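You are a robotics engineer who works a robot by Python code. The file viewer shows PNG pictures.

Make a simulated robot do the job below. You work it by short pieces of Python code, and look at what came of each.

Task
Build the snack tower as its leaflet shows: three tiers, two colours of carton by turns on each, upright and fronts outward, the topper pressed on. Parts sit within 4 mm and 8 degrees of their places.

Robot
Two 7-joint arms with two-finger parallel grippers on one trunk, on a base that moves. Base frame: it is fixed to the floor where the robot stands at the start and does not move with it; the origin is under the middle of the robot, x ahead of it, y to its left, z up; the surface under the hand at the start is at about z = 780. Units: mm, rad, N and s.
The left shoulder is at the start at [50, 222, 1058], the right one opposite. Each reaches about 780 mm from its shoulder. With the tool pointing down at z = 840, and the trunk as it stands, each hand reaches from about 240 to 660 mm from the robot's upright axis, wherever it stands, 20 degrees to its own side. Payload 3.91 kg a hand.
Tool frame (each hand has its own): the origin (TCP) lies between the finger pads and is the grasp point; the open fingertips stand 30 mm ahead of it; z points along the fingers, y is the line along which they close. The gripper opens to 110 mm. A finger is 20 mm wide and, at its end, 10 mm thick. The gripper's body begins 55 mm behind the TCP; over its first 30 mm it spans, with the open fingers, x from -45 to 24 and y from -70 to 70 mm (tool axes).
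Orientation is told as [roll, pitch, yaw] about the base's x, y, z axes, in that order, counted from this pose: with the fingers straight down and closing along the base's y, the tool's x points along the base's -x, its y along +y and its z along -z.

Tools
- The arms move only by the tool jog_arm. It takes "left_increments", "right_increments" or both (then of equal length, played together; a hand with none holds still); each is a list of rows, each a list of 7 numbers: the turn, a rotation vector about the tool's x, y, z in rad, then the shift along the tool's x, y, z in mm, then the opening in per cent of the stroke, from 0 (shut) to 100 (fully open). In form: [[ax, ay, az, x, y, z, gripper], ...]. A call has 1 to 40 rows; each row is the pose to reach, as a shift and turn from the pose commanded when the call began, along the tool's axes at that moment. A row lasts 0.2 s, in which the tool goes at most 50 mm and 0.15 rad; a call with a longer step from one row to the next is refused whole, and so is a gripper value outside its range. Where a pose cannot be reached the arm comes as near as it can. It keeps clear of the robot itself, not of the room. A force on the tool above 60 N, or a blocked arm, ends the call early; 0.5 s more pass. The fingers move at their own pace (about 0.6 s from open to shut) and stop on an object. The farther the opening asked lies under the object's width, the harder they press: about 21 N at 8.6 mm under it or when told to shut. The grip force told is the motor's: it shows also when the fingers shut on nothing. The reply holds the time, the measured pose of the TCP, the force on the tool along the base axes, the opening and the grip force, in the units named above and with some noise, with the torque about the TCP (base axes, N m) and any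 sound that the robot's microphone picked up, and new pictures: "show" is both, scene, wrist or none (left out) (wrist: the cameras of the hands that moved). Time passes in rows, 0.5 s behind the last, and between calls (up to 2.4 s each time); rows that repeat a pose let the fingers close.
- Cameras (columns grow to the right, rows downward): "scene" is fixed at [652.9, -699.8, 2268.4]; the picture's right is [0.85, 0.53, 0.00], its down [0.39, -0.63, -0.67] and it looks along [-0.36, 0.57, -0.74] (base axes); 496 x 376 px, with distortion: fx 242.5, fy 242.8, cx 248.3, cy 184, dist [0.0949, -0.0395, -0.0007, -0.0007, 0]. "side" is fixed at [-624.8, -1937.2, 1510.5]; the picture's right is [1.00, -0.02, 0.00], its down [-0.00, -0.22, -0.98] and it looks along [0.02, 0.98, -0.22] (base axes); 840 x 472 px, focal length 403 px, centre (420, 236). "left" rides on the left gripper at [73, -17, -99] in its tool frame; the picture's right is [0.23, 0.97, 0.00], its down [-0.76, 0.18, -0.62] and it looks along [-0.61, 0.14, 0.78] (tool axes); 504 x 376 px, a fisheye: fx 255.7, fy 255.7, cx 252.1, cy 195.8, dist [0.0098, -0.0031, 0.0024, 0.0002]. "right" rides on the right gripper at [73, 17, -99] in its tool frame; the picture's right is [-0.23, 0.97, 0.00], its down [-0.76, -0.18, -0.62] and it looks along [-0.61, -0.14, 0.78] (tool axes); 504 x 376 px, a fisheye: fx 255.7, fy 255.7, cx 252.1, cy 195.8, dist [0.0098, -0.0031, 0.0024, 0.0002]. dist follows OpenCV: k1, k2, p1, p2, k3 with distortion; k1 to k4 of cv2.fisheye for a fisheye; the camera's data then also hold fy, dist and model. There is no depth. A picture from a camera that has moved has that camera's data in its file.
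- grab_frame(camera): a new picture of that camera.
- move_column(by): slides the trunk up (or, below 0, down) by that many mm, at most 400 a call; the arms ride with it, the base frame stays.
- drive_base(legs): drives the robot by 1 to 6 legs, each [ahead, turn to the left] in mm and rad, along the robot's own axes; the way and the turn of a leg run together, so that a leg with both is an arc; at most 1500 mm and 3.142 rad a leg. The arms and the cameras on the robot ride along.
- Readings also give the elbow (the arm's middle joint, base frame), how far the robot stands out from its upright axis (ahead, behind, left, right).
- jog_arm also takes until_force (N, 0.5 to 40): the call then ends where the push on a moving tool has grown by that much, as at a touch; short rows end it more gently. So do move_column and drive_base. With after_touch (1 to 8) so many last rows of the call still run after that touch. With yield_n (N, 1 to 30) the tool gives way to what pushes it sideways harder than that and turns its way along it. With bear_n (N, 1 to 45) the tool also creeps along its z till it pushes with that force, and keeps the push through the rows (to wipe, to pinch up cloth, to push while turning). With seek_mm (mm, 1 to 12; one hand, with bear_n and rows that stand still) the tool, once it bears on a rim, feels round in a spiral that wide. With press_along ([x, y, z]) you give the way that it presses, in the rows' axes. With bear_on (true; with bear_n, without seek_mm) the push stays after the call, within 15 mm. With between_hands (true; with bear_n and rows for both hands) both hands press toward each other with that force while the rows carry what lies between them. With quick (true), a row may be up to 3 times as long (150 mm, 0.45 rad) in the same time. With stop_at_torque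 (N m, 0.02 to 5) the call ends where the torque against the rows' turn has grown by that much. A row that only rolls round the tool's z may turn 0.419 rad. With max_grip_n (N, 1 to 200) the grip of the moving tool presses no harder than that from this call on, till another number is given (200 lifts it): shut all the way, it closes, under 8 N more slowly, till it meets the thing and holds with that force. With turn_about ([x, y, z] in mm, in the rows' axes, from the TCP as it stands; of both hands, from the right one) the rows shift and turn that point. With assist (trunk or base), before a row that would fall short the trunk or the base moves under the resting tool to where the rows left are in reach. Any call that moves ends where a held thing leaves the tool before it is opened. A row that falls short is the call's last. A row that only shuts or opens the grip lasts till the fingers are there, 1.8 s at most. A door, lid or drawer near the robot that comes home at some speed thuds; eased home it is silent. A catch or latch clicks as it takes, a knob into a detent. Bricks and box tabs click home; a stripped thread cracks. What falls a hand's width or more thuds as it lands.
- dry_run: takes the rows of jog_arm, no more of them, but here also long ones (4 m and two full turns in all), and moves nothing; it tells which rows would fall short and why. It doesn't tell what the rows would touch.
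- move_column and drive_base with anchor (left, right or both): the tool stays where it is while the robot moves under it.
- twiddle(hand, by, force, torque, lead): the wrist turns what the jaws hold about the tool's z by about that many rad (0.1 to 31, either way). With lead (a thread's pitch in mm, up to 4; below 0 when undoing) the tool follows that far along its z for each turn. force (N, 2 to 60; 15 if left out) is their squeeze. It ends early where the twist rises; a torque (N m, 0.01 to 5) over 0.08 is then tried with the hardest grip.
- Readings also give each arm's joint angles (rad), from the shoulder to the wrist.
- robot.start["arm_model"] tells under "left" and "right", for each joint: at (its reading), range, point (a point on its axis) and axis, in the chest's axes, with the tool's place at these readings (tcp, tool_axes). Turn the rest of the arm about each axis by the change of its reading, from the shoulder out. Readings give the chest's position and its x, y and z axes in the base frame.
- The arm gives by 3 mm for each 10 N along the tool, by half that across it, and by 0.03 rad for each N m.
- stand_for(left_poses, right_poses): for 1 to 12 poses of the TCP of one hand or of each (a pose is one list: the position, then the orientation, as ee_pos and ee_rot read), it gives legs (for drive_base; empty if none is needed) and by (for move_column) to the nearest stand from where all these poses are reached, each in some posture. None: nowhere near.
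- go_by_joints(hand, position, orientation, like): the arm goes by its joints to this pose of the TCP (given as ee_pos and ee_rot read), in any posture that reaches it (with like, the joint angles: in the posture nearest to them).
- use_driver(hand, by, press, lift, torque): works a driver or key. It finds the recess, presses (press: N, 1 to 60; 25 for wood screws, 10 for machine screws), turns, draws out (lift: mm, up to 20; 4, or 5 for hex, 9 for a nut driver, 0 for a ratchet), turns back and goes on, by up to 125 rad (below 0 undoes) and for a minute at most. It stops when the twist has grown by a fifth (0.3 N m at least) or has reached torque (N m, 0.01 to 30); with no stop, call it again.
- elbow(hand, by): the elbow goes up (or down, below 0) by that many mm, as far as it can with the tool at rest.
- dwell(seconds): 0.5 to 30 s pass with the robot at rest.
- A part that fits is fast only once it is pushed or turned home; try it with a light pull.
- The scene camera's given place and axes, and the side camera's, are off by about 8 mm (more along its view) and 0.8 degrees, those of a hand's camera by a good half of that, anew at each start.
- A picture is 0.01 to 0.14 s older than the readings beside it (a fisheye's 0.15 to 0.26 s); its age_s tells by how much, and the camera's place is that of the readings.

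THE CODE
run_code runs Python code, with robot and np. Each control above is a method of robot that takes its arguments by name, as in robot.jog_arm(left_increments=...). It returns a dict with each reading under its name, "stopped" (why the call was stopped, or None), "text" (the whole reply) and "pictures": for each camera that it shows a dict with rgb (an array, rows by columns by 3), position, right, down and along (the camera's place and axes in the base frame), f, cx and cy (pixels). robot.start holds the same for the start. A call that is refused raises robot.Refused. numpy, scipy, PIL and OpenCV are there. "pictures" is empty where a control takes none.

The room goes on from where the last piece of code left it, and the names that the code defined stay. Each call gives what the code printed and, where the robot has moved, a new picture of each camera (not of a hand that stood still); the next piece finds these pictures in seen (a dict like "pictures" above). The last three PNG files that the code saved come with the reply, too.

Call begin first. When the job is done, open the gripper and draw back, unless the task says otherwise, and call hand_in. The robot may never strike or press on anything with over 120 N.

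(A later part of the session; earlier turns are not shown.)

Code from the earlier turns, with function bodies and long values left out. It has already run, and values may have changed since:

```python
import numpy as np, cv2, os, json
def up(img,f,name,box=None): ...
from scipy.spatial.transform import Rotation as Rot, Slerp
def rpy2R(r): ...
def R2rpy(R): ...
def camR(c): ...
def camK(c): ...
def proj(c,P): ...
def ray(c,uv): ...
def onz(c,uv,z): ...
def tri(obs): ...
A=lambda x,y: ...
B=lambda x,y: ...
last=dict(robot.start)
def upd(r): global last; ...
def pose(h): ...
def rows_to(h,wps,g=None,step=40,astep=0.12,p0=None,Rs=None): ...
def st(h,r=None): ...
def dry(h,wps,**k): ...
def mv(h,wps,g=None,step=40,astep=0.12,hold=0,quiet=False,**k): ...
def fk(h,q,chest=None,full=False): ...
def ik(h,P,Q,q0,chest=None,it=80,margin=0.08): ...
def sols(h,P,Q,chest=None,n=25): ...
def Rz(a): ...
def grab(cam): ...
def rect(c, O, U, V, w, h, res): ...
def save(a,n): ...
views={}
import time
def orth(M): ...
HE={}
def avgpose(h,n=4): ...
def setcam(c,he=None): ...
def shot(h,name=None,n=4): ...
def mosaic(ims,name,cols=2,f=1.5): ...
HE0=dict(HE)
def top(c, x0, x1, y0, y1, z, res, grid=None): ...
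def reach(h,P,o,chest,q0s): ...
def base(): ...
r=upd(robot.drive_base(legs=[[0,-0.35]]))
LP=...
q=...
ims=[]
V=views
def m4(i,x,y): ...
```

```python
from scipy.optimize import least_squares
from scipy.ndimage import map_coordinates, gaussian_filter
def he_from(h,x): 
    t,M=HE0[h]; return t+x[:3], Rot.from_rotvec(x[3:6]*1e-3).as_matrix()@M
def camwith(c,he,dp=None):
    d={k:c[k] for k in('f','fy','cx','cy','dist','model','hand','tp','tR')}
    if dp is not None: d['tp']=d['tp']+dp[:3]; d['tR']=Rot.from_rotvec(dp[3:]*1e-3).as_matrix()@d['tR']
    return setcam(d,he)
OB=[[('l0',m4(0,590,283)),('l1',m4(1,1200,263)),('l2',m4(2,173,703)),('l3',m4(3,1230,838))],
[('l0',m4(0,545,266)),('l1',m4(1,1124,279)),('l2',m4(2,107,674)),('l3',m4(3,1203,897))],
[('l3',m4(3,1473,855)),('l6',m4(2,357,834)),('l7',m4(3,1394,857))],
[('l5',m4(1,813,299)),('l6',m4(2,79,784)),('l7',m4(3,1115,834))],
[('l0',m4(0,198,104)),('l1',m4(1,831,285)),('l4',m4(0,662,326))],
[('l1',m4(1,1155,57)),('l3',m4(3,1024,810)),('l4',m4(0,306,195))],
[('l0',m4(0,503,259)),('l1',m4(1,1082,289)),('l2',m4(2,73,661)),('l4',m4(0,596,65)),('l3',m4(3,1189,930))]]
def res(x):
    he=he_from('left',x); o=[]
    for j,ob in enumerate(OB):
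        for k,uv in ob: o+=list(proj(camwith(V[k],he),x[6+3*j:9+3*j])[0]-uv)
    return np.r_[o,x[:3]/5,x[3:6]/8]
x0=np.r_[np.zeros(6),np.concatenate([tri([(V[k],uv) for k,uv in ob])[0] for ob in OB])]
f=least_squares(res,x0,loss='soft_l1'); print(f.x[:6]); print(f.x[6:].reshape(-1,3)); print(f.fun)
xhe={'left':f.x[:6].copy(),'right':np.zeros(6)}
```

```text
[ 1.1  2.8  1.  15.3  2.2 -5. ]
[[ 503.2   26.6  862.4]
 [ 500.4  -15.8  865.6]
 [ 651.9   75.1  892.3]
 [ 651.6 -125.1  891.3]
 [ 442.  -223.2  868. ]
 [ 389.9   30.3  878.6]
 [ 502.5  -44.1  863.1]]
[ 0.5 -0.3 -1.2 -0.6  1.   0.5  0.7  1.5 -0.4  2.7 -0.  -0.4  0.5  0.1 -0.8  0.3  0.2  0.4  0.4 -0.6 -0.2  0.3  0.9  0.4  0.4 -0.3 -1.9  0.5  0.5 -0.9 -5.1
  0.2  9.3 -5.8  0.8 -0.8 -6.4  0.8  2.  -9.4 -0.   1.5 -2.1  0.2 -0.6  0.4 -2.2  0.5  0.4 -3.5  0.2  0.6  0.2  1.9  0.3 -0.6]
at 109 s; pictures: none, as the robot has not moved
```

```python
def gmask(h,gap=110):
    m=np.ones((376,504),np.uint8)
    if h=='left':
        cv2.fillPoly(m,[np.array([(0,225),(40,210),(95,150),(130,124),(156,124),(156,170),(115,240),(360,272),(328,196),(342,163),(362,165),(395,205),(428,270),(455,300),(504,330),(504,376),(0,376)])],0)
    else:
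        cv2.fillPoly(m,[np.array([(50,300),(80,245),(112,195),(148,155),(168,157),(180,185),(155,240),(370,206),(337,155),(338,119),(362,119),(395,143),(435,193),(470,260),(504,300),(504,376),(40,376)])],0)
    yy,xx=np.mgrid[:376,:504]; m[np.hypot(xx-252,yy-196)>272]=0
    m[:4]=0;m[:,:4]=0;m[:,-4:]=0
    return m
MASK={h:gmask(h) for h in('left','right')}
def rect_edges(cx,cy,yaw,z,t,w,nl=6,ns=3):
    # t along local x, w along local y
    ex=np.array([np.cos(yaw),np.sin(yaw),0]); ey=np.array([-ex[1],ex[0],0]); C=np.array([cx,cy,z])
    a=np.linspace(-.4,.4,nl)[:,None]; b=np.linspace(-.27,.27,ns)[:,None]
    P=np.vstack([C+ex*t/2+a*w*ey,C-ex*t/2+a*w*ey,C+ey*w/2+b*t*ex,C-ey*w/2+b*t*ex])
    T=np.vstack([np.tile(ey,(2*nl,1)),np.tile(ex,(2*ns,1))]); return P,T
def circ_edges(cx,cy,z,R,n=48):
    a=np.linspace(0,2*np.pi,n,endpoint=False)
    return np.c_[cx+R*np.cos(a),cy+R*np.sin(a),np.full(n,z)],np.c_[-np.sin(a),np.cos(a),0*a]
def cat(L): return np.vstack([a for a,b in L]),np.vstack([b for a,b in L])
def search(c,cam,P,T,rad,thr=6,mask=None):
    if 'lab' not in c: c['lab']=np.stack([gaussian_filter(c['rgb'][...,k].astype(float),0.6) for k in range(3)])
    uv=proj(cam,P); tt=proj(cam,P+T*0.5)-uv; tt/=np.linalg.norm(tt,axis=1)[:,None]+1e-9; nn=np.c_[-tt[:,1],tt[:,0]]
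    M=c.get('mask',MASK[c['hand']]) if mask is None else mask
    ui=np.round(uv).astype(int); ok=(ui[:,0]>=0)&(ui[:,0]<504)&(ui[:,1]>=0)&(ui[:,1]<376)
    ok[ok]=M[ui[ok,1],ui[ok,0]]>0
    idx=np.where(ok)[0]
    if len(idx)==0: return idx,np.zeros((0,2)),np.zeros((0,2))
    ss=np.arange(-rad-0.5,rad+0.51,0.125)
    prof=0
    for o in(-1,0,1):
        g=uv[idx,None]+nn[idx,None]*ss[None,:,None]+tt[idx,None]*o
        prof=prof+np.stack([map_coordinates(c['lab'][k],[g[...,1],g[...,0]],order=1,mode='nearest') for k in range(3)],-1)/3
    G=np.linalg.norm(prof[:,8:]-prof[:,:-8],axis=-1); sm=ss[4:-4]
    pk=np.zeros_like(G,bool); pk[:,1:-1]=(G[:,1:-1]>=G[:,2:])&(G[:,1:-1]>=G[:,:-2])
    sc_=G*pk*np.exp(-0.5*(sm/(0.8*rad))**2); j=sc_.argmax(1); ar=np.arange(len(j))
    good=(G[ar,j]>thr)&pk[ar,j]
    w=np.maximum(G-0.75*G[ar,j][:,None],0)*(np.abs(sm[None]-sm[j][:,None])<1.0); off=(w*sm).sum(1)/(w.sum(1)+1e-9)
    return idx[good],(uv[idx]+nn[idx]*off[:,None])[good],nn[idx][good]
def overlay(c,P,f=3,cam=None,col=(0,255,0),im=None):
    if im is None: im=cv2.resize(c['rgb'],None,fx=f,fy=f,interpolation=cv2.INTER_CUBIC)
    for u,v in proj(cam or c,P):
        if abs(u)<2000 and abs(v)<2000: cv2.circle(im,(int(round((u+.5)*f-.5)),int(round((v+.5)*f-.5))),1,col,-1)
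    return im
def apply_he(h):
    HE[h]=he_from(h,xhe[h])
    for k in views:
        if 'tp' in views[k] and views[k]['hand']==h: setcam(views[k])
apply_he('left')
save(np.vstack([top(V['l1'],350,560,-260,220,864,3,25),top(V['l6'],540,790,-260,220,818,3,25)]),'a.png')
save(np.vstack([top(V['l4'],350,560,-260,220,864,3,25),top(V['l7'],540,790,-260,220,818,3,25)]),'b.png')
```

```text
at 109 s; pictures: a.png, b.png
```

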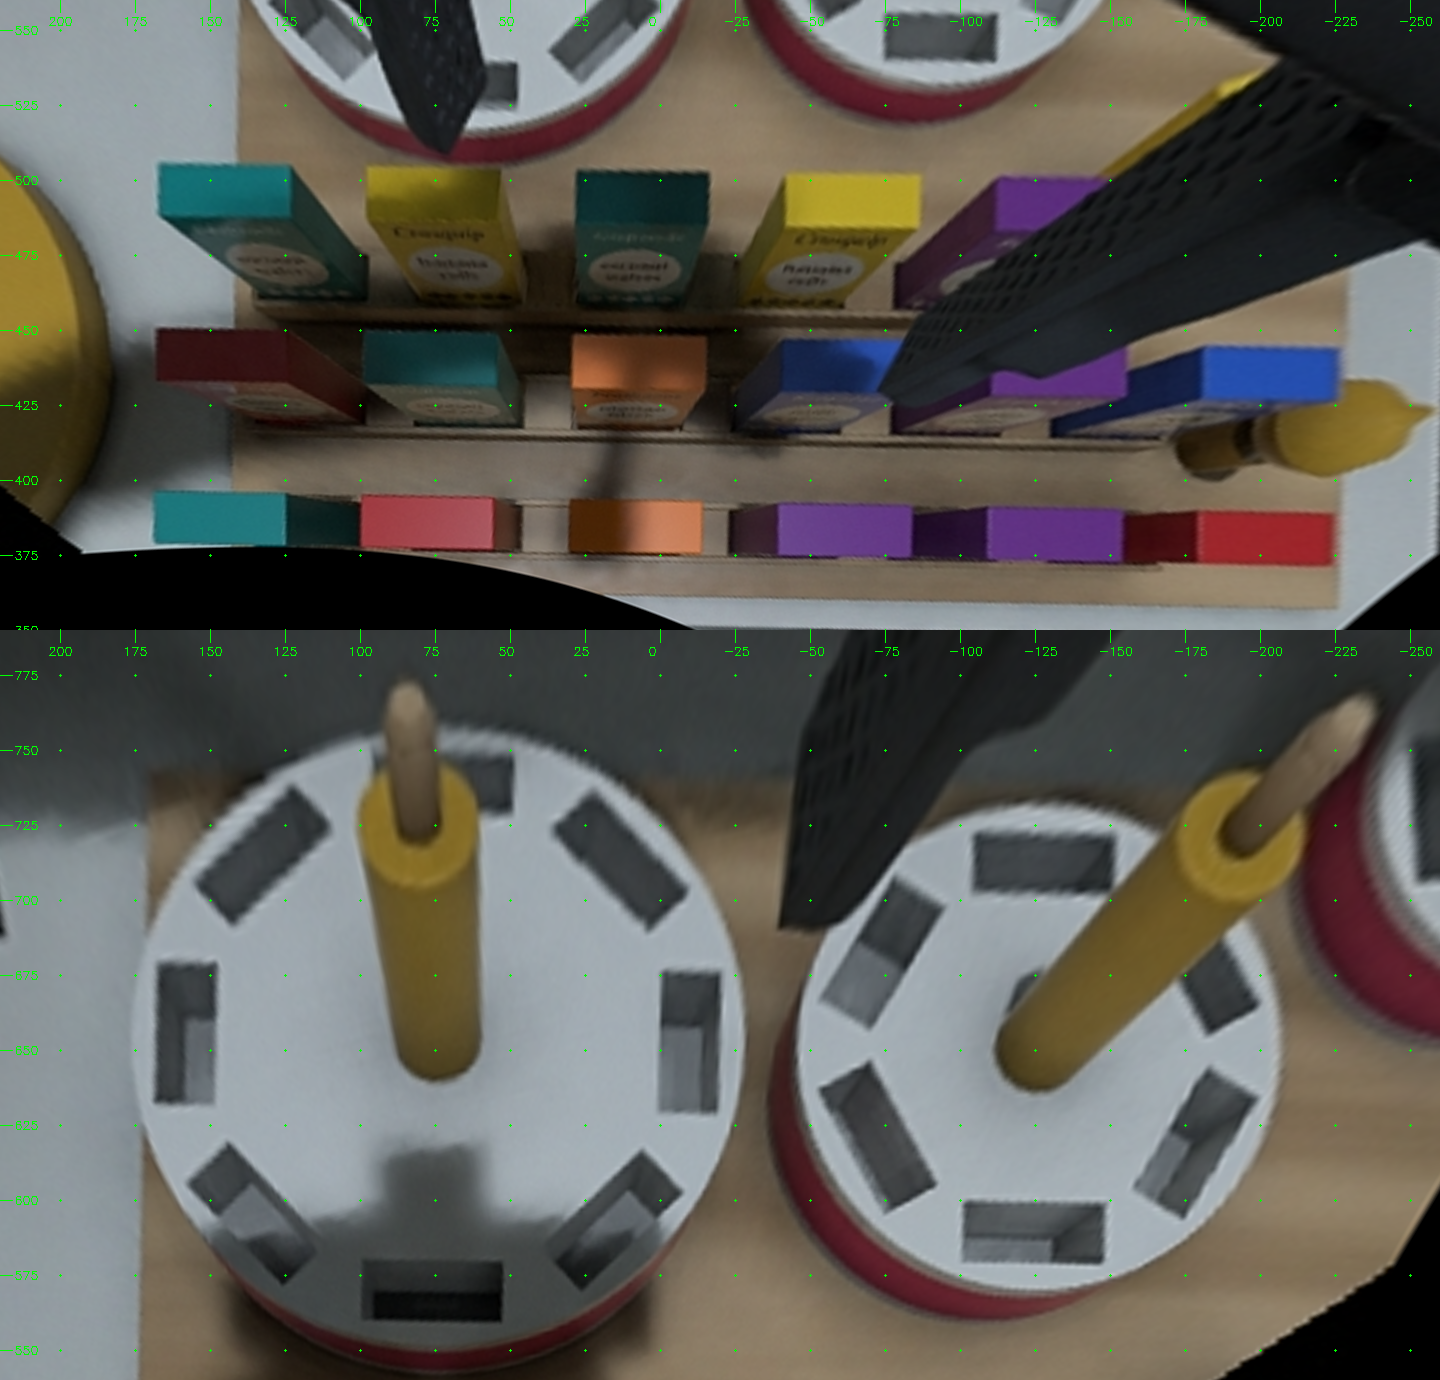

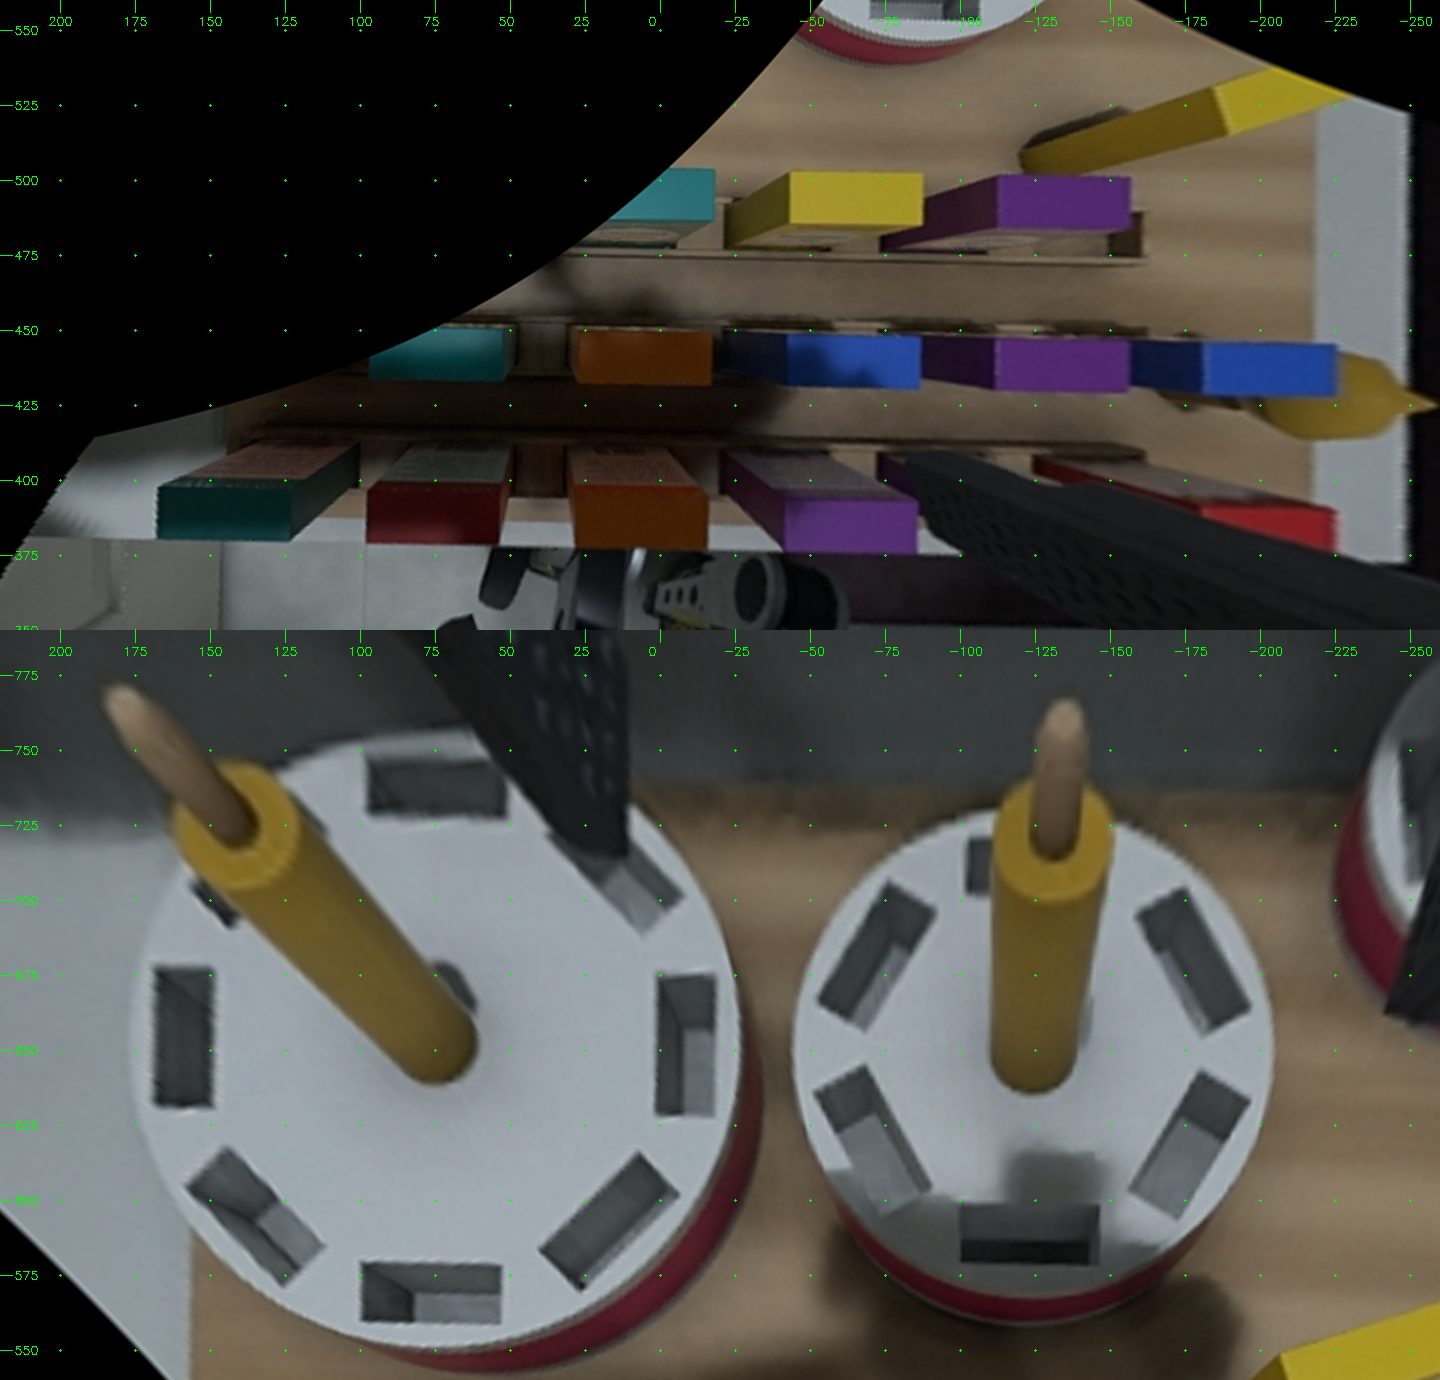

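```python
COL=[['teal','red','orange','purple','purple','red'],['red','teal','orange','blue','purple','blue'],['teal','yellow','teal','yellow','purple','yellow']]
cart=[]
for i in range(3):
    for j in range(6): cart.append([387.5+54*i-1.2*j,146-69.7*j-0.9*i,-17.])
cart[17]=[530,-210,400.]
def disc_edges(cx,cy,yaw,z,R,rp,n,pt,pw,rim=True):
    L=[rect_edges(cx+rp*np.cos(yaw+k*2*np.pi/n),cy+rp*np.sin(yaw+k*2*np.pi/n),yaw+k*2*np.pi/n,z,pt,pw) for k in range(n)]
    if rim: L.append(circ_edges(cx,cy,z,R))
    return cat(L)
th0=np.r_[np.ravel(cart),[864,17.5,44],[653,74,-17,102,84],[651,-125,-17,80,62],[818,20,47]]
def model(th):
    L=[rect_edges(th[3*i],th[3*i+1],th[3*i+2]*1e-3,th[54],th[55],th[56]) for i in range(18)]
    L.append(disc_edges(th[57],th[58],th[59]*1e-3,th[67],th[60],th[61],8,th[68],th[69]))
    L.append(disc_edges(th[62],th[63],th[64]*1e-3,th[67],th[65],th[66],6,th[68],th[69]))
    return cat(L)
def fit(model,th,cams,rads,free_he=None,sp=(0.3,1.0),prior=None,fs=0.35,verbose=True,fixed=None,thr=6):
    th=np.array(th,float); n=len(th); nv=len(cams); hs=free_he or []
    x=np.r_[th,np.concatenate([xhe[h] for h in hs]) if hs else [],np.zeros(6*nv)]; o=n+6*len(hs)
    def cam(x,i):
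        h=cams[i]['hand']; he=he_from(h,x[n+6*hs.index(h):][:6]) if h in hs else HE[h]
        return camwith(cams[i],he,x[o+6*i:o+6*i+6])
    W=np.zeros(len(x)); mu=np.zeros(len(x)); mu[:n]=th; W[:n]=1/50 if prior is None else 1/np.array(prior,float)
    W[n:o]=np.tile([1/5]*3+[1/10]*3,len(hs)); W[o:]=np.tile([1/sp[0]]*3+[1/sp[1]]*3,nv)
    for rad in rads:
        P,T=model(x[:n]); C=[search(cams[i],cam(x,i),P,T,rad,thr) for i in range(nv)]
        def rv(x,i,P): 
            idx,uv,nn=C[i]; return ((proj(cam(x,i),P[idx])-uv)*nn).sum(1) if len(idx) else np.zeros(0)
        off=np.cumsum([0]+[len(c[0]) for c in C])
        for it in range(3):
            P,_=model(x[:n]); r0=[rv(x,i,P) for i in range(nv)]; r=np.concatenate(r0); J=np.zeros((len(r),len(x)))
            for k in range(len(x)):
                x2=x.copy(); x2[k]+=0.01; P2=model(x2[:n])[0] if k<n else P
                for i in (range(nv) if k<o else [(k-o)//6]): J[off[i]:off[i+1],k]=(rv(x2,i,P2)-r0[i])/0.01
            sc_=max(fs,rad*0.2); w=1/(1+(r/sc_)**2)/0.7**2
            H=J.T@(J*w[:,None])+np.diag(W**2); dx=-np.linalg.solve(H,J.T@(w*r)+W**2*(x-mu)); x=x+dx
        if verbose: print('rad',rad,'n',len(r),'med|r| %.2f'%np.median(np.abs(r)),'inl %.2f'%np.mean(np.abs(r)<0.6))
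    sd=np.sqrt(np.diag(np.linalg.inv(H)))
    return dict(th=x[:n],he=x[n:o].reshape(-1,6),dp=x[o:].reshape(-1,6),sd=sd,n=len(r),med=np.median(np.abs(r)),inl=np.mean(np.abs(r)<0.6),cams=[cam(x,i) for i in range(nv)])
cams=[V[f'l{i}'] for i in range(9)]
t0=time.time(); F=fit(model,th0,cams,[5,4,3,2,1.5],['left']); print(time.time()-t0)
np.set_printoptions(precision=2)
th=F['th']; print(th[:54].reshape(3,6,3)); print(th[54:]); print(F['he'],F['sd'][70:76]); print(F['dp'])
save(overlay(V['l0'],model(th)[0],cam=F['cams'][0]),'a.png')
```

```text
rad 5 n 2812 med|r| 0.13 inl 0.86
rad 4 n 2769 med|r| 0.12 inl 0.89
rad 3 n 2759 med|r| 0.12 inl 0.91
rad 2 n 2733 med|r| 0.11 inl 0.92
rad 1.5 n 2707 med|r| 0.11 inl 0.94
12.882497072219849
[[[ 387.4   146.34  -23.11]
  [ 386.33   76.32   -7.23]
  [ 384.94    6.64  -12.02]
  [ 383.77  -63.37  -19.8 ]
  [ 382.28 -132.96  -13.04]
  [ 381.39 -202.71  -19.52]]

 [[ 442.19  145.41  -15.93]
  [ 441.16   75.43  -14.88]
  [ 439.91    5.45  -15.94]
  [ 438.72  -64.42  -12.23]
  [ 437.6  -133.95  -23.1 ]
  [ 436.28 -204.03  -15.3 ]]

 [[ 497.23  144.35  -17.31]
  [ 496.08   74.51  -13.66]
  [ 494.85    4.45  -15.1 ]
  [ 493.62  -65.42  -14.33]
  [ 492.28 -135.26  -16.91]
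  [ 530.01 -209.67  316.81]]]
[ 857.62   17.73   44.67  655.78   74.54  -17.23  102.05   83.87  652.34 -125.11  -17.01   79.96   60.84  812.16   20.05   46.97]
[[-0.91  1.88  6.75  8.86 -2.55 -6.24]] [0.19 0.17 0.86 0.67 0.7  0.68]
[[-0.25  0.14 -0.21  0.21  0.46  0.41]
 [-0.19 -0.85  0.08 -0.96  0.61  0.08]
 [-0.41  0.21 -0.11  0.78 -0.24  0.24]
 [ 0.9  -0.02 -0.14 -0.48 -1.02  0.05]
 [-0.08  0.37  0.12  0.27 -0.27 -0.21]
 [ 0.12  0.43  0.4  -0.04  0.01  0.99]
 [-0.26  0.05 -0.11  0.75  0.48 -0.08]
 [ 0.28 -0.39  0.04 -0.94 -0.45 -1.47]
 [-0.12  0.06 -0.07  0.12  0.08 -0.14]]
at 109 s; pictures: a.png
```

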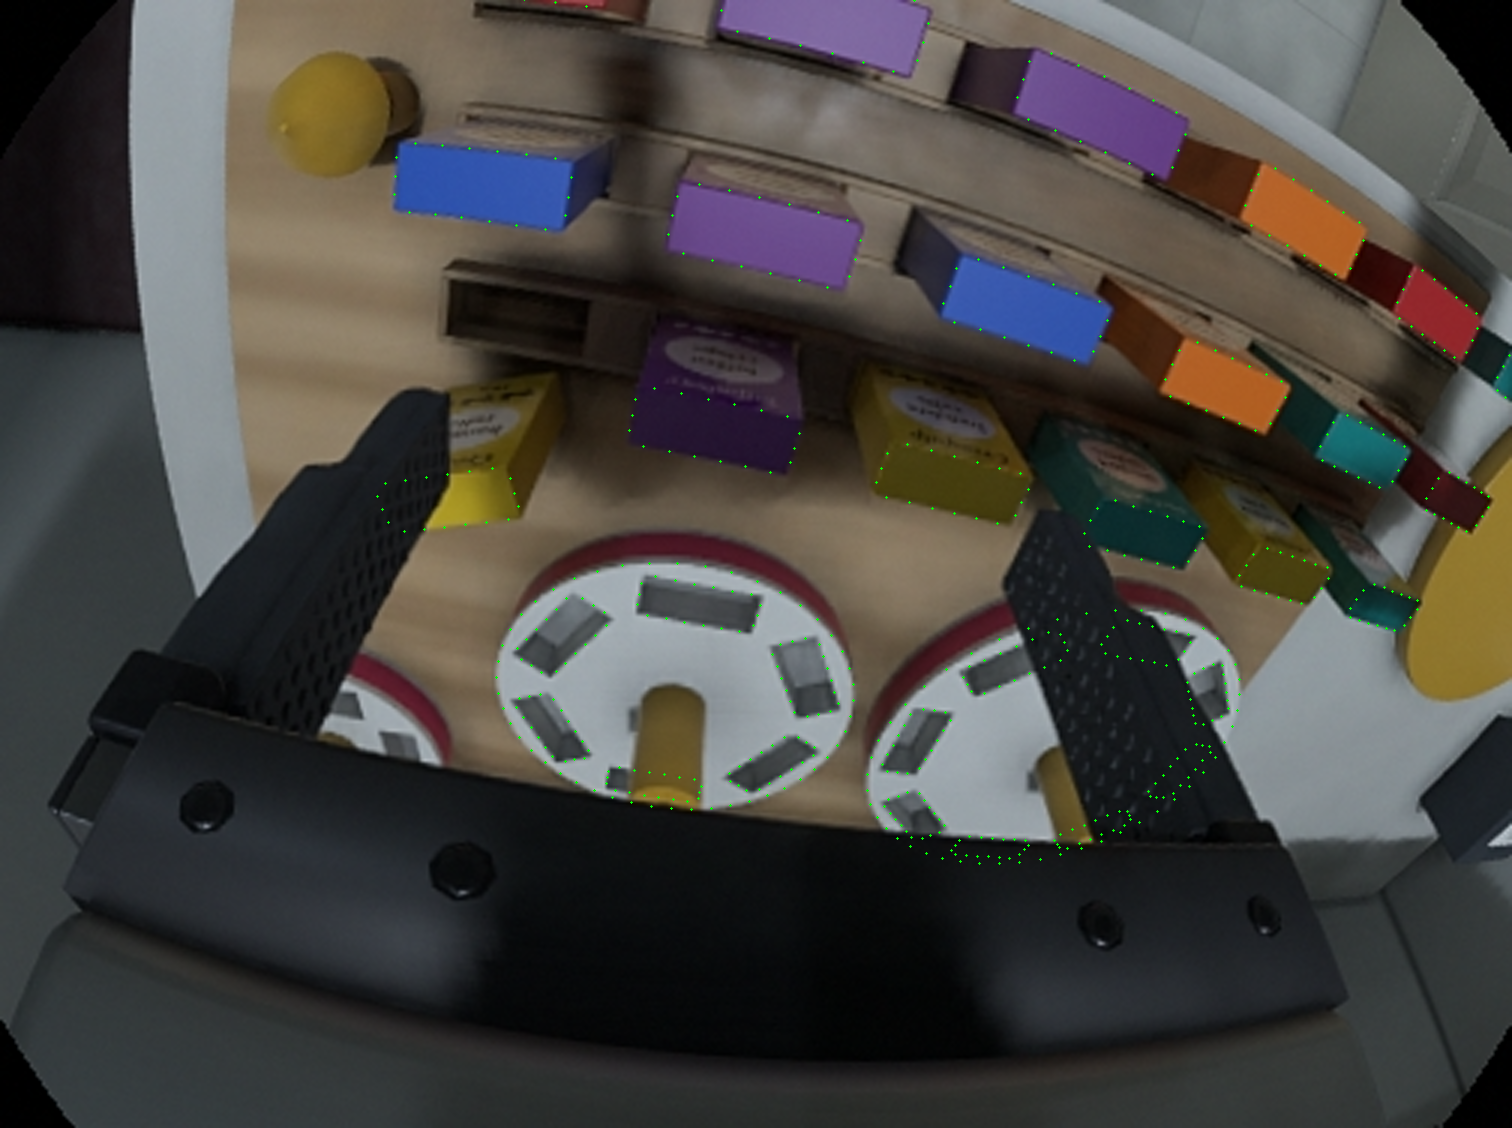

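```python
xhe['left']=F['he'][0].copy(); apply_he('left'); TH=th.copy()
camsR=[V[f'r{i}'] for i in range(6)]
xhe['right']=np.array([0,0,-3.,0,0,0])
F2=fit(model,TH,camsR,[8,7,6,5,3,2,1.5],['right'],prior=np.full(len(TH),0.02),thr=4)
print(F2['he']); print(F2['dp'])
save(overlay(V['r1'],model(TH)[0],cam=F2['cams'][1]),'a.png')
ims=[]
for i,(p,o) in enumerate([([470,370,910],[0,0,0]),([460,350,910],[0,0,-1.5]),([440,370,910],[0,0,-2.7]),([450,390,910],[0,0,1.3])]):
    w=[(p,rpy2R(o))]
    if i==3: w=[([450,370,910],rpy2R([0,0,-0.7]))]+w
    mv('left',w); ims.append(shot('left',f'b{i}')['rgb'])
mosaic(ims,'b.png')
```

```text
rad 8 n 1893 med|r| 0.22 inl 0.83
rad 7 n 1946 med|r| 0.19 inl 0.88
rad 6 n 1945 med|r| 0.18 inl 0.89
rad 5 n 1944 med|r| 0.18 inl 0.90
rad 3 n 1942 med|r| 0.18 inl 0.93
rad 2 n 1936 med|r| 0.18 inl 0.93
rad 1.5 n 1923 med|r| 0.18 inl 0.94
[[ 1.39  1.07 -6.87  7.73 -4.17  4.72]]
[[ 0.87 -0.38  0.23  0.13 -1.26 -0.22]
 [-0.5   0.1   0.27  0.58  0.04 -0.6 ]
 [-1.28  0.43 -0.21 -0.47  1.71  1.68]
 [ 0.51 -0.21 -0.11 -0.54 -0.26 -0.02]
 [ 0.09  0.19  0.72  0.46 -1.54 -0.74]
 [ 0.57 -0.51 -0.44 -1.59 -0.46 -0.37]]
left pos [469.2, 370.9, 910.2] rot [-0.001, 0.003, 0.003] F [-0.9, -0.1, 0.8] gap 110.0 gF 0.0 elb [181.9, 398.0, 1052.6] stop None t 110.2
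left pos [458.8, 350.7, 911.0] rot [0.003, 0.003, -1.505] F [0.6, -0.4, 1.0] gap 110.0 gF 0.2 elb [177.5, 401.4, 1053.3] stop None t 115.2
left pos [441.9, 369.5, 910.2] rot [0.003, -0.002, -2.699] F [-1.0, 0.2, -0.2] gap 110.0 gF 0.1 elb [161.3, 404.1, 1051.6] stop None t 119.9
left pos [448.8, 390.6, 909.1] rot [0.002, 0.004, 1.298] F [0.9, -0.6, 0.1] gap 110.0 gF 0.0 elb [167.1, 398.1, 1042.5] stop None t 129.1
at 131 s; pictures: scene, left, side, a.png, b.png
```

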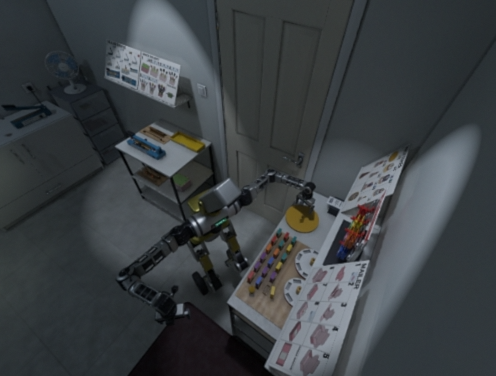

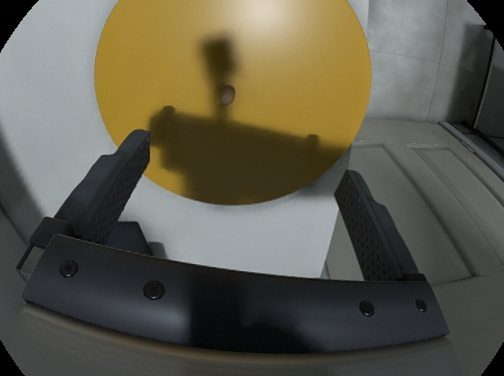

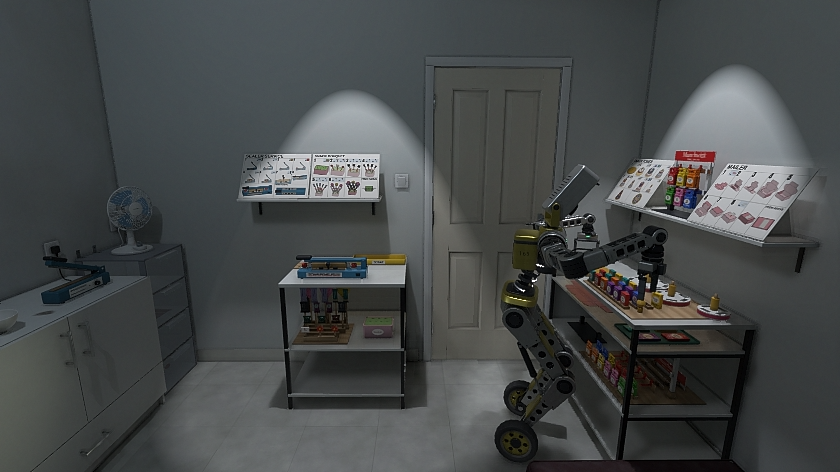

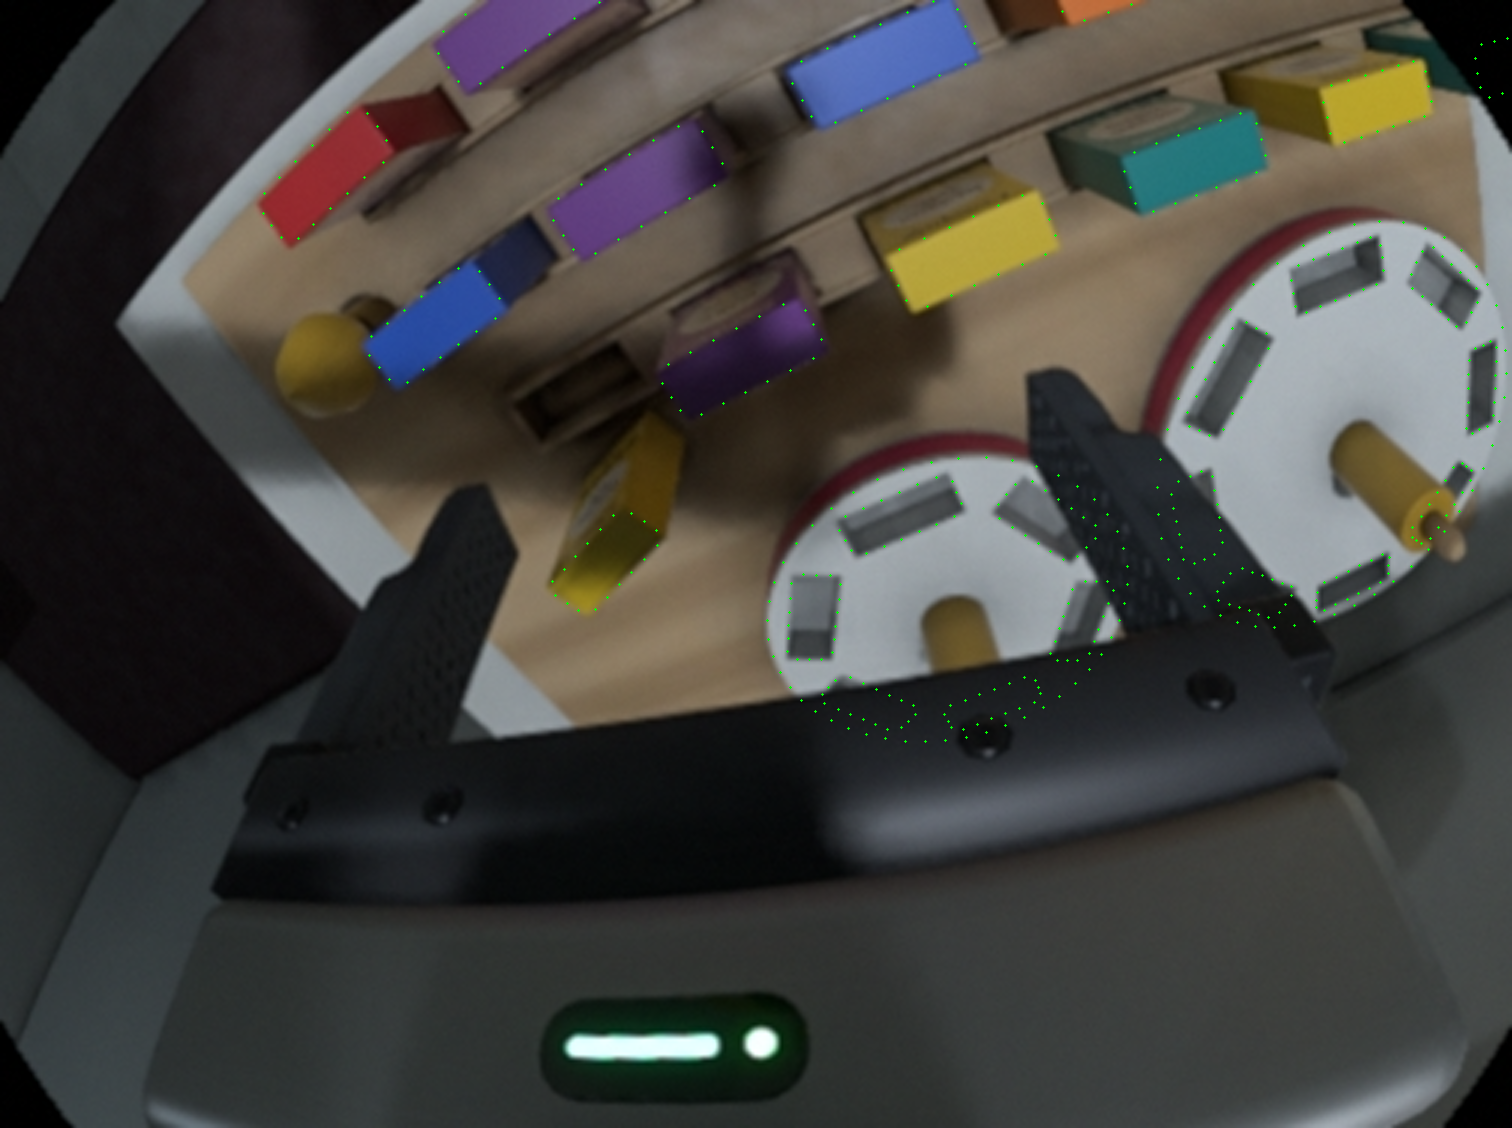

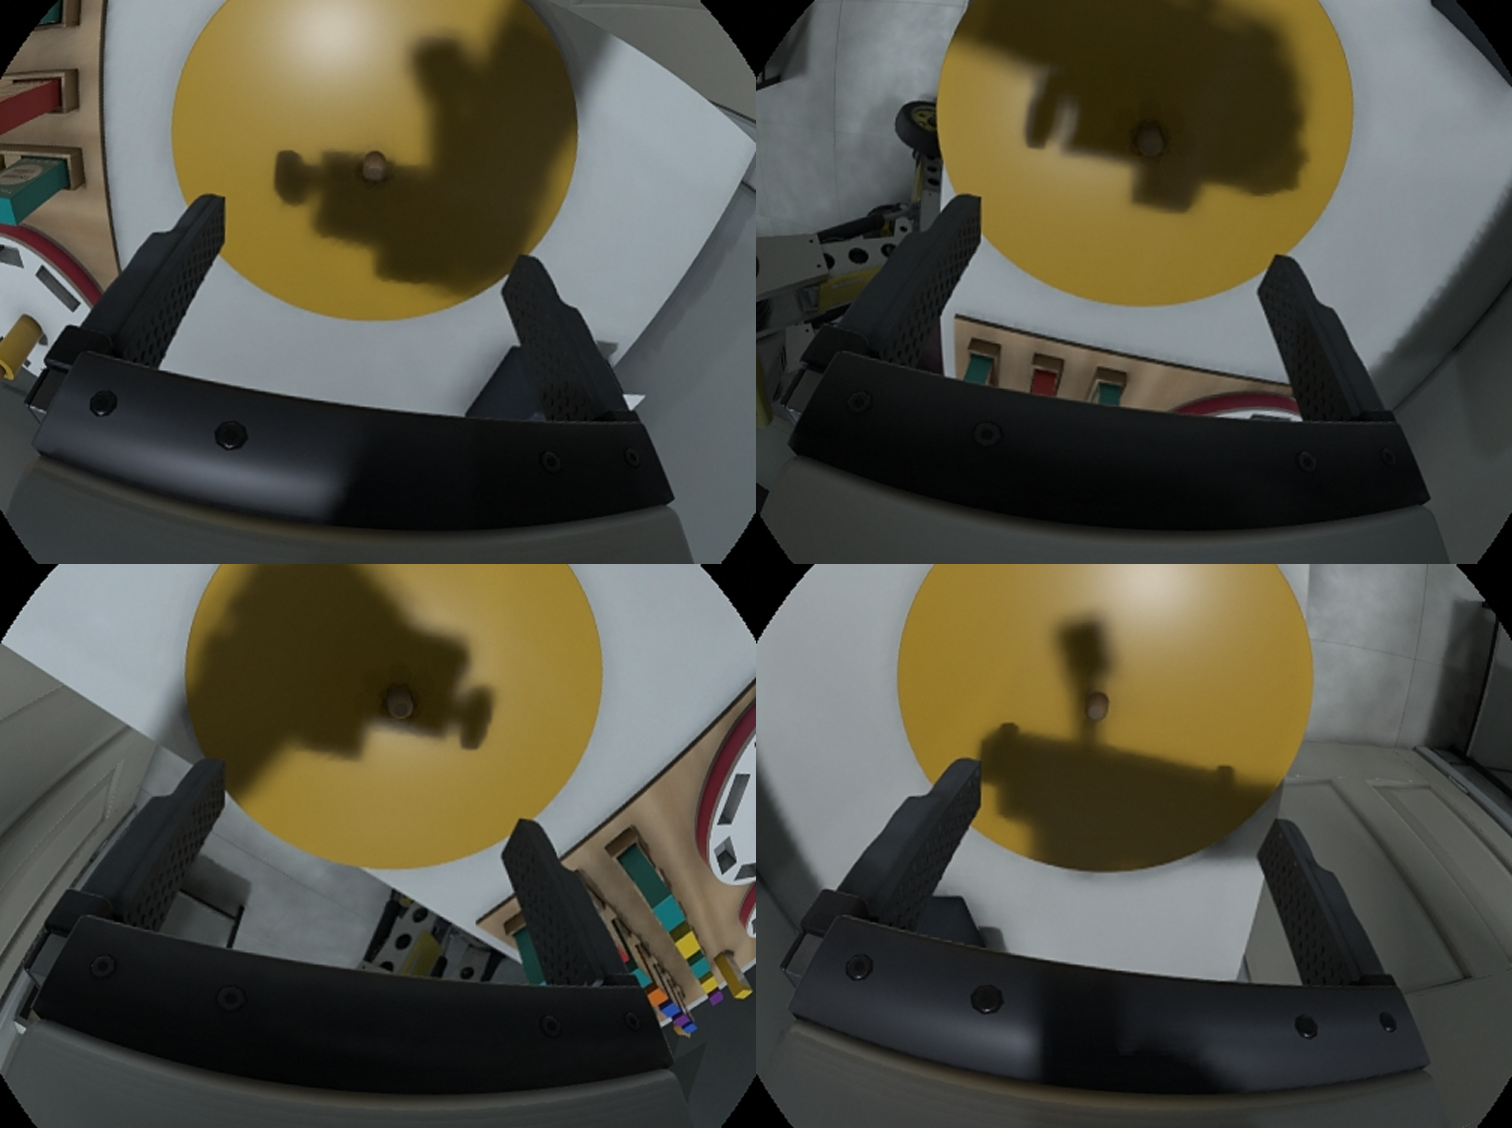

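```python
xhe['right']=F2['he'][0].copy(); apply_he('right')
cb=[V[f'b{i}'] for i in range(4)]+[V['l8']]
e=onz(V['b0'],[(115,88),(385,88),(250,214)],792); print(e)
Fb=fit(lambda t:circ_edges(t[0],t[1],t[2],t[3],120),[461,371,792,122],cb,[8,6,4,2,1.5]); print(Fb['th'],Fb['sd'][:4]); print(Fb['dp'])
BO=Fb['th']
# side-on rectified views of the posts
def vplane(c,C,w,z0,z1,res,grid=10):
    d=np.array(C[:2])-c['position'][:2]; d/=np.linalg.norm(d); U=np.array([d[1],-d[0],0])
    im=rect(c,np.r_[C[:2],z1]-U*w/2,U,[0,0,-1],w,z1-z0,res).copy()
    for z in np.arange(np.ceil(z0/grid)*grid,z1,grid):
        v=int((z1-z)*res); cv2.line(im,(0,v),(10,v),(0,255,0),1); cv2.putText(im,str(int(z)),(12,v+4),0,0.4,(0,255,0),1)
        for u in np.arange(-(w//2//grid)*grid,w/2,grid): cv2.circle(im,(int((u+w/2)*res),v),1,(0,255,0),-1)
    return im
save(np.hstack([vplane(V['l7'],TH[57:59],70,780,910,6),vplane(V['l6'],TH[62:64],70,780,910,6),vplane(V['l2'],BO,70,780,910,6)]),'a.png')
```

```text
[[468.54 249.24 792.  ]
 [416.16 483.96 792.  ]
 [588.33 398.94 792.  ]]
rad 8 n 394 med|r| 0.11 inl 0.96
rad 6 n 393 med|r| 0.08 inl 0.98
rad 4 n 393 med|r| 0.08 inl 0.98
rad 2 n 393 med|r| 0.09 inl 1.00
rad 1.5 n 393 med|r| 0.10 inl 0.97
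[464.75 370.93 799.48 119.54] [0.19 0.18 0.55 0.32]
[[-0.19  0.05  0.64  0.17  0.26 -0.  ]
 [ 0.38 -0.29 -0.4  -0.68 -0.75 -0.1 ]
 [-0.36  0.38 -0.17  0.74  0.73  0.1 ]
 [ 0.35 -0.3   0.01 -0.64 -0.65  0.02]
 [-0.18  0.15 -0.07  0.23  0.53  0.13]]
at 131 s; pictures: a.png
```

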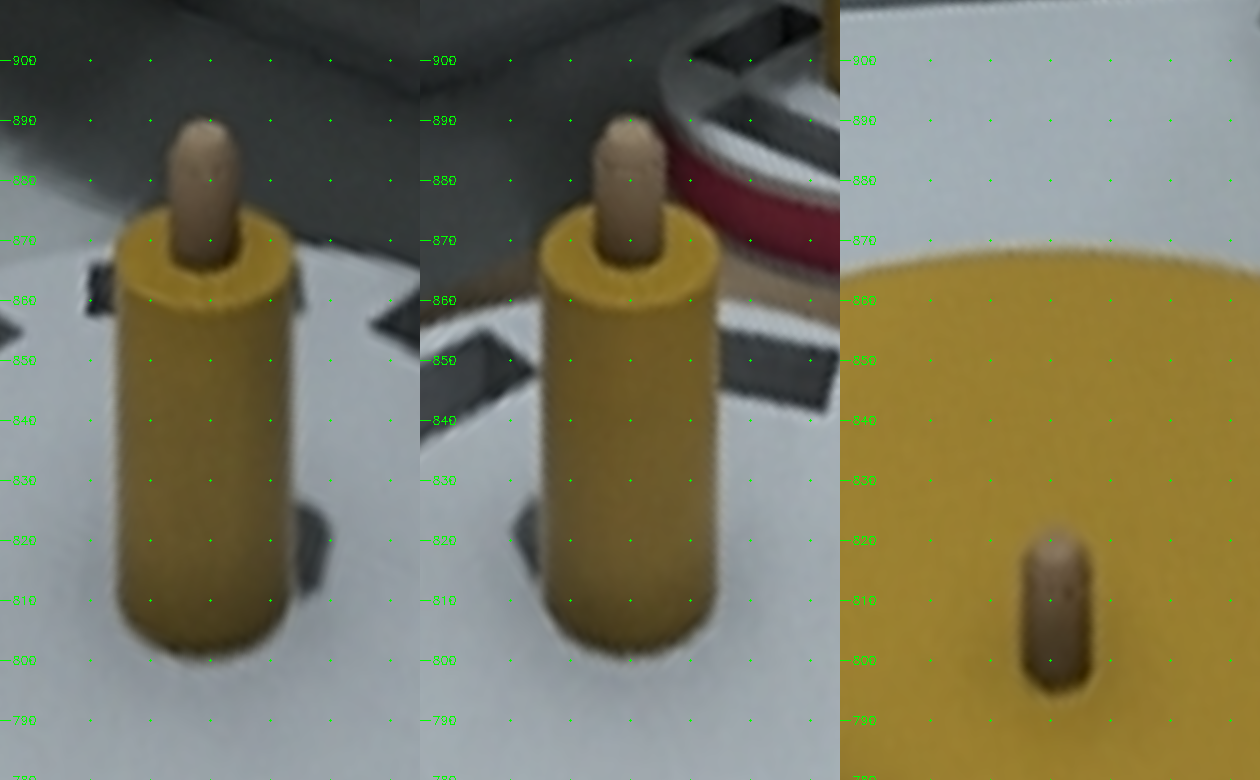

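```python
mv('left',[([450,300,900],rpy2R([0,0,0])),([464,295,850],rpy2R([0,0,0]))],g=42)
c=shot('left','g42'); print(last['left_ee_pos'],last['left_finger_gap'])
r=mv('left',[([464,295,815],rpy2R([0,0,0]),2)],until_force=2); print(r['text'][:200])
p,R=avgpose('left'); print(p,last['left_mean force'])
c2=shot('left','touch')
mv('left',[([464,295,880],rpy2R([0,0,0]))])
mosaic([c['rgb'],c2['rgb']],'a.png')
```

```text
left pos [464.6, 293.7, 850.4] rot [0.005, -0.001, 0.001] F [-0.1, 0.2, -0.4] gap 45.8 gF 0.1 elb [194.6, 398.4, 1053.8] stop None t 134.2
[464.22, 294.15, 849.62] 45.8
left pos [464.6, 294.9, 828.0] rot [0.0, 0.003, 0.002] F [0.4, -0.3, 0.0] gap 45.8 gF 0.1 elb [197.4, 396.3, 1056.6] stop stopped in row 14 (left hand): the force on the tool changed by as much as was asked; the commanded pose now lies on the row's line, as far along as the tool got t 139.5
clock: 139.5
left_ee_pos: [464.6, 294.9, 828.0]
left_ee_rot: [0.0, 0.003, 0.002]
left_contact_force: [0.4, -0.3, 0.0]
left_moment: [0.06, 0.0, 0.01]
left_finger_gap: 45.8
left_grasp_force: 0.1
left_jo
[463.23 295.38 827.8 ] [0.04, -0.13, 0.13]
left pos [465.2, 294.8, 880.9] rot [0.0, 0.002, 0.002] F [0.6, -0.5, -0.2] gap 45.8 gF 0.1 elb [197.0, 396.8, 1059.8] stop None t 144.3
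at 144 s; pictures: scene, left, side, a.png
```

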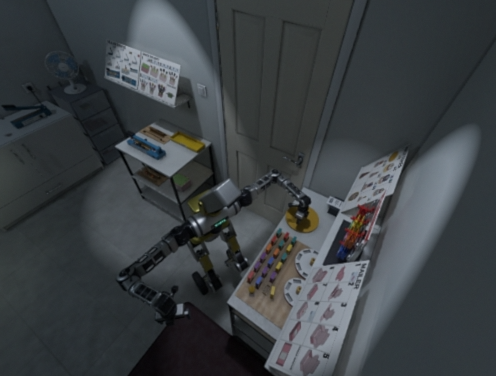

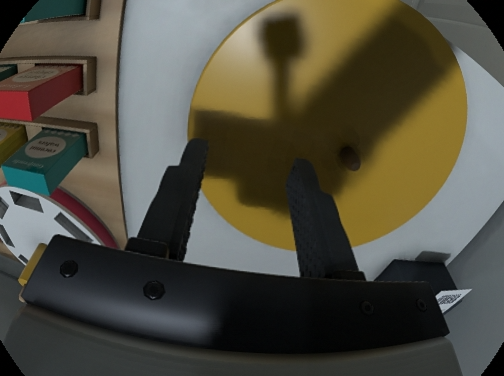

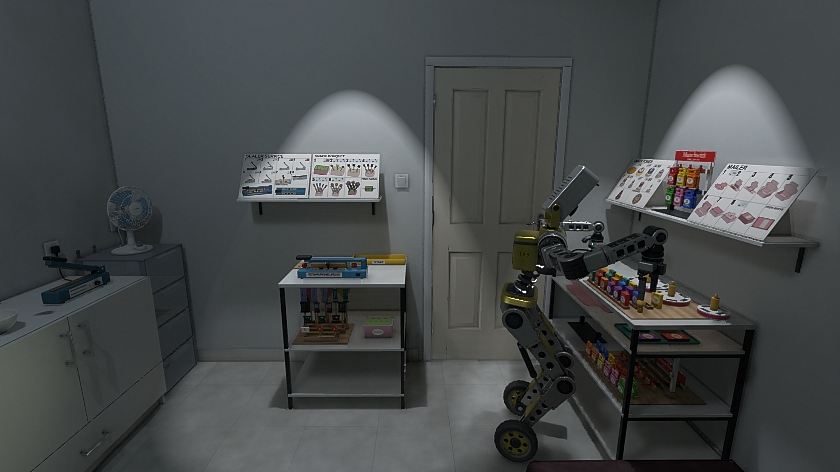

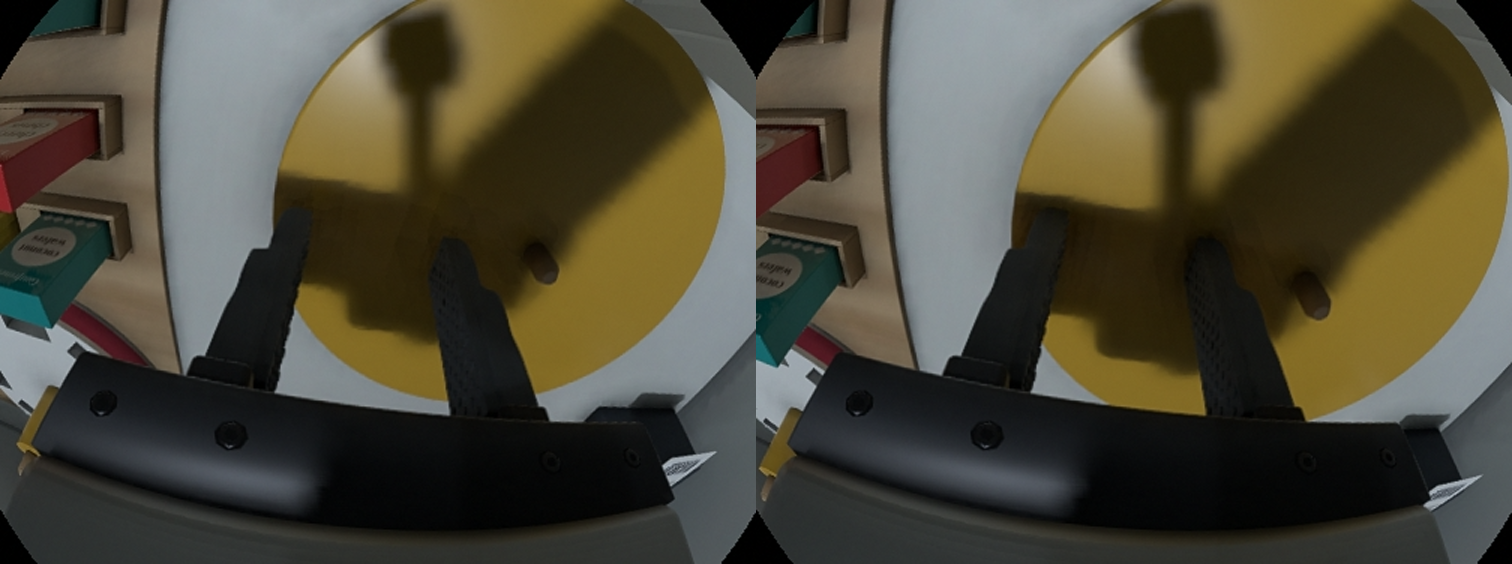

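```python
def toolplane(c,x,y0,y1,z0,z1,res,grid=10):
    R=c['tR'];p=c['tp']
    im=rect(c,p+R@np.array([x,y1,z0]),-R[:,1],R[:,2],y1-y0,z1-z0,res).copy()
    for z in np.arange(np.ceil(z0/grid)*grid,z1,grid):
        v=int((z-z0)*res); cv2.putText(im,str(int(z)),(2,v+4),0,0.4,(0,255,0),1)
        for y in np.arange(np.ceil(y0/grid)*grid,y1,grid):
            u=int((y1-y)*res); cv2.circle(im,(u,v),1,(0,255,0),-1)
            if z==np.ceil(z0/grid)*grid: cv2.putText(im,str(int(y)),(u-8,v+18),0,0.4,(0,255,0),1)
    return im
def gam(im,g=0.6): return (255*(im/255.)**g).astype(np.uint8)
save(gam(toolplane(V['g42'],10,-70,70,-50,50,8)),'a.png')
for k in('leaf1','leaf2','leaf3'): 
    c=views[k]
save(np.hstack([cv2.resize(views[k]['rgb'],None,fx=1.5,fy=1.5) for k in('leaf1','leaf3')]),'b.png')
print('shelf corner',tri([(views['leaf1'],(381,123)),(views['leaf3'],(438,232)),(views['leaf2'],(487,142))]))
```

```text
shelf corner (array([ 669.07,  668.48, 1172.91]), [1.4, 3.5, 2.2])
at 144 s; pictures: a.png, b.png
```

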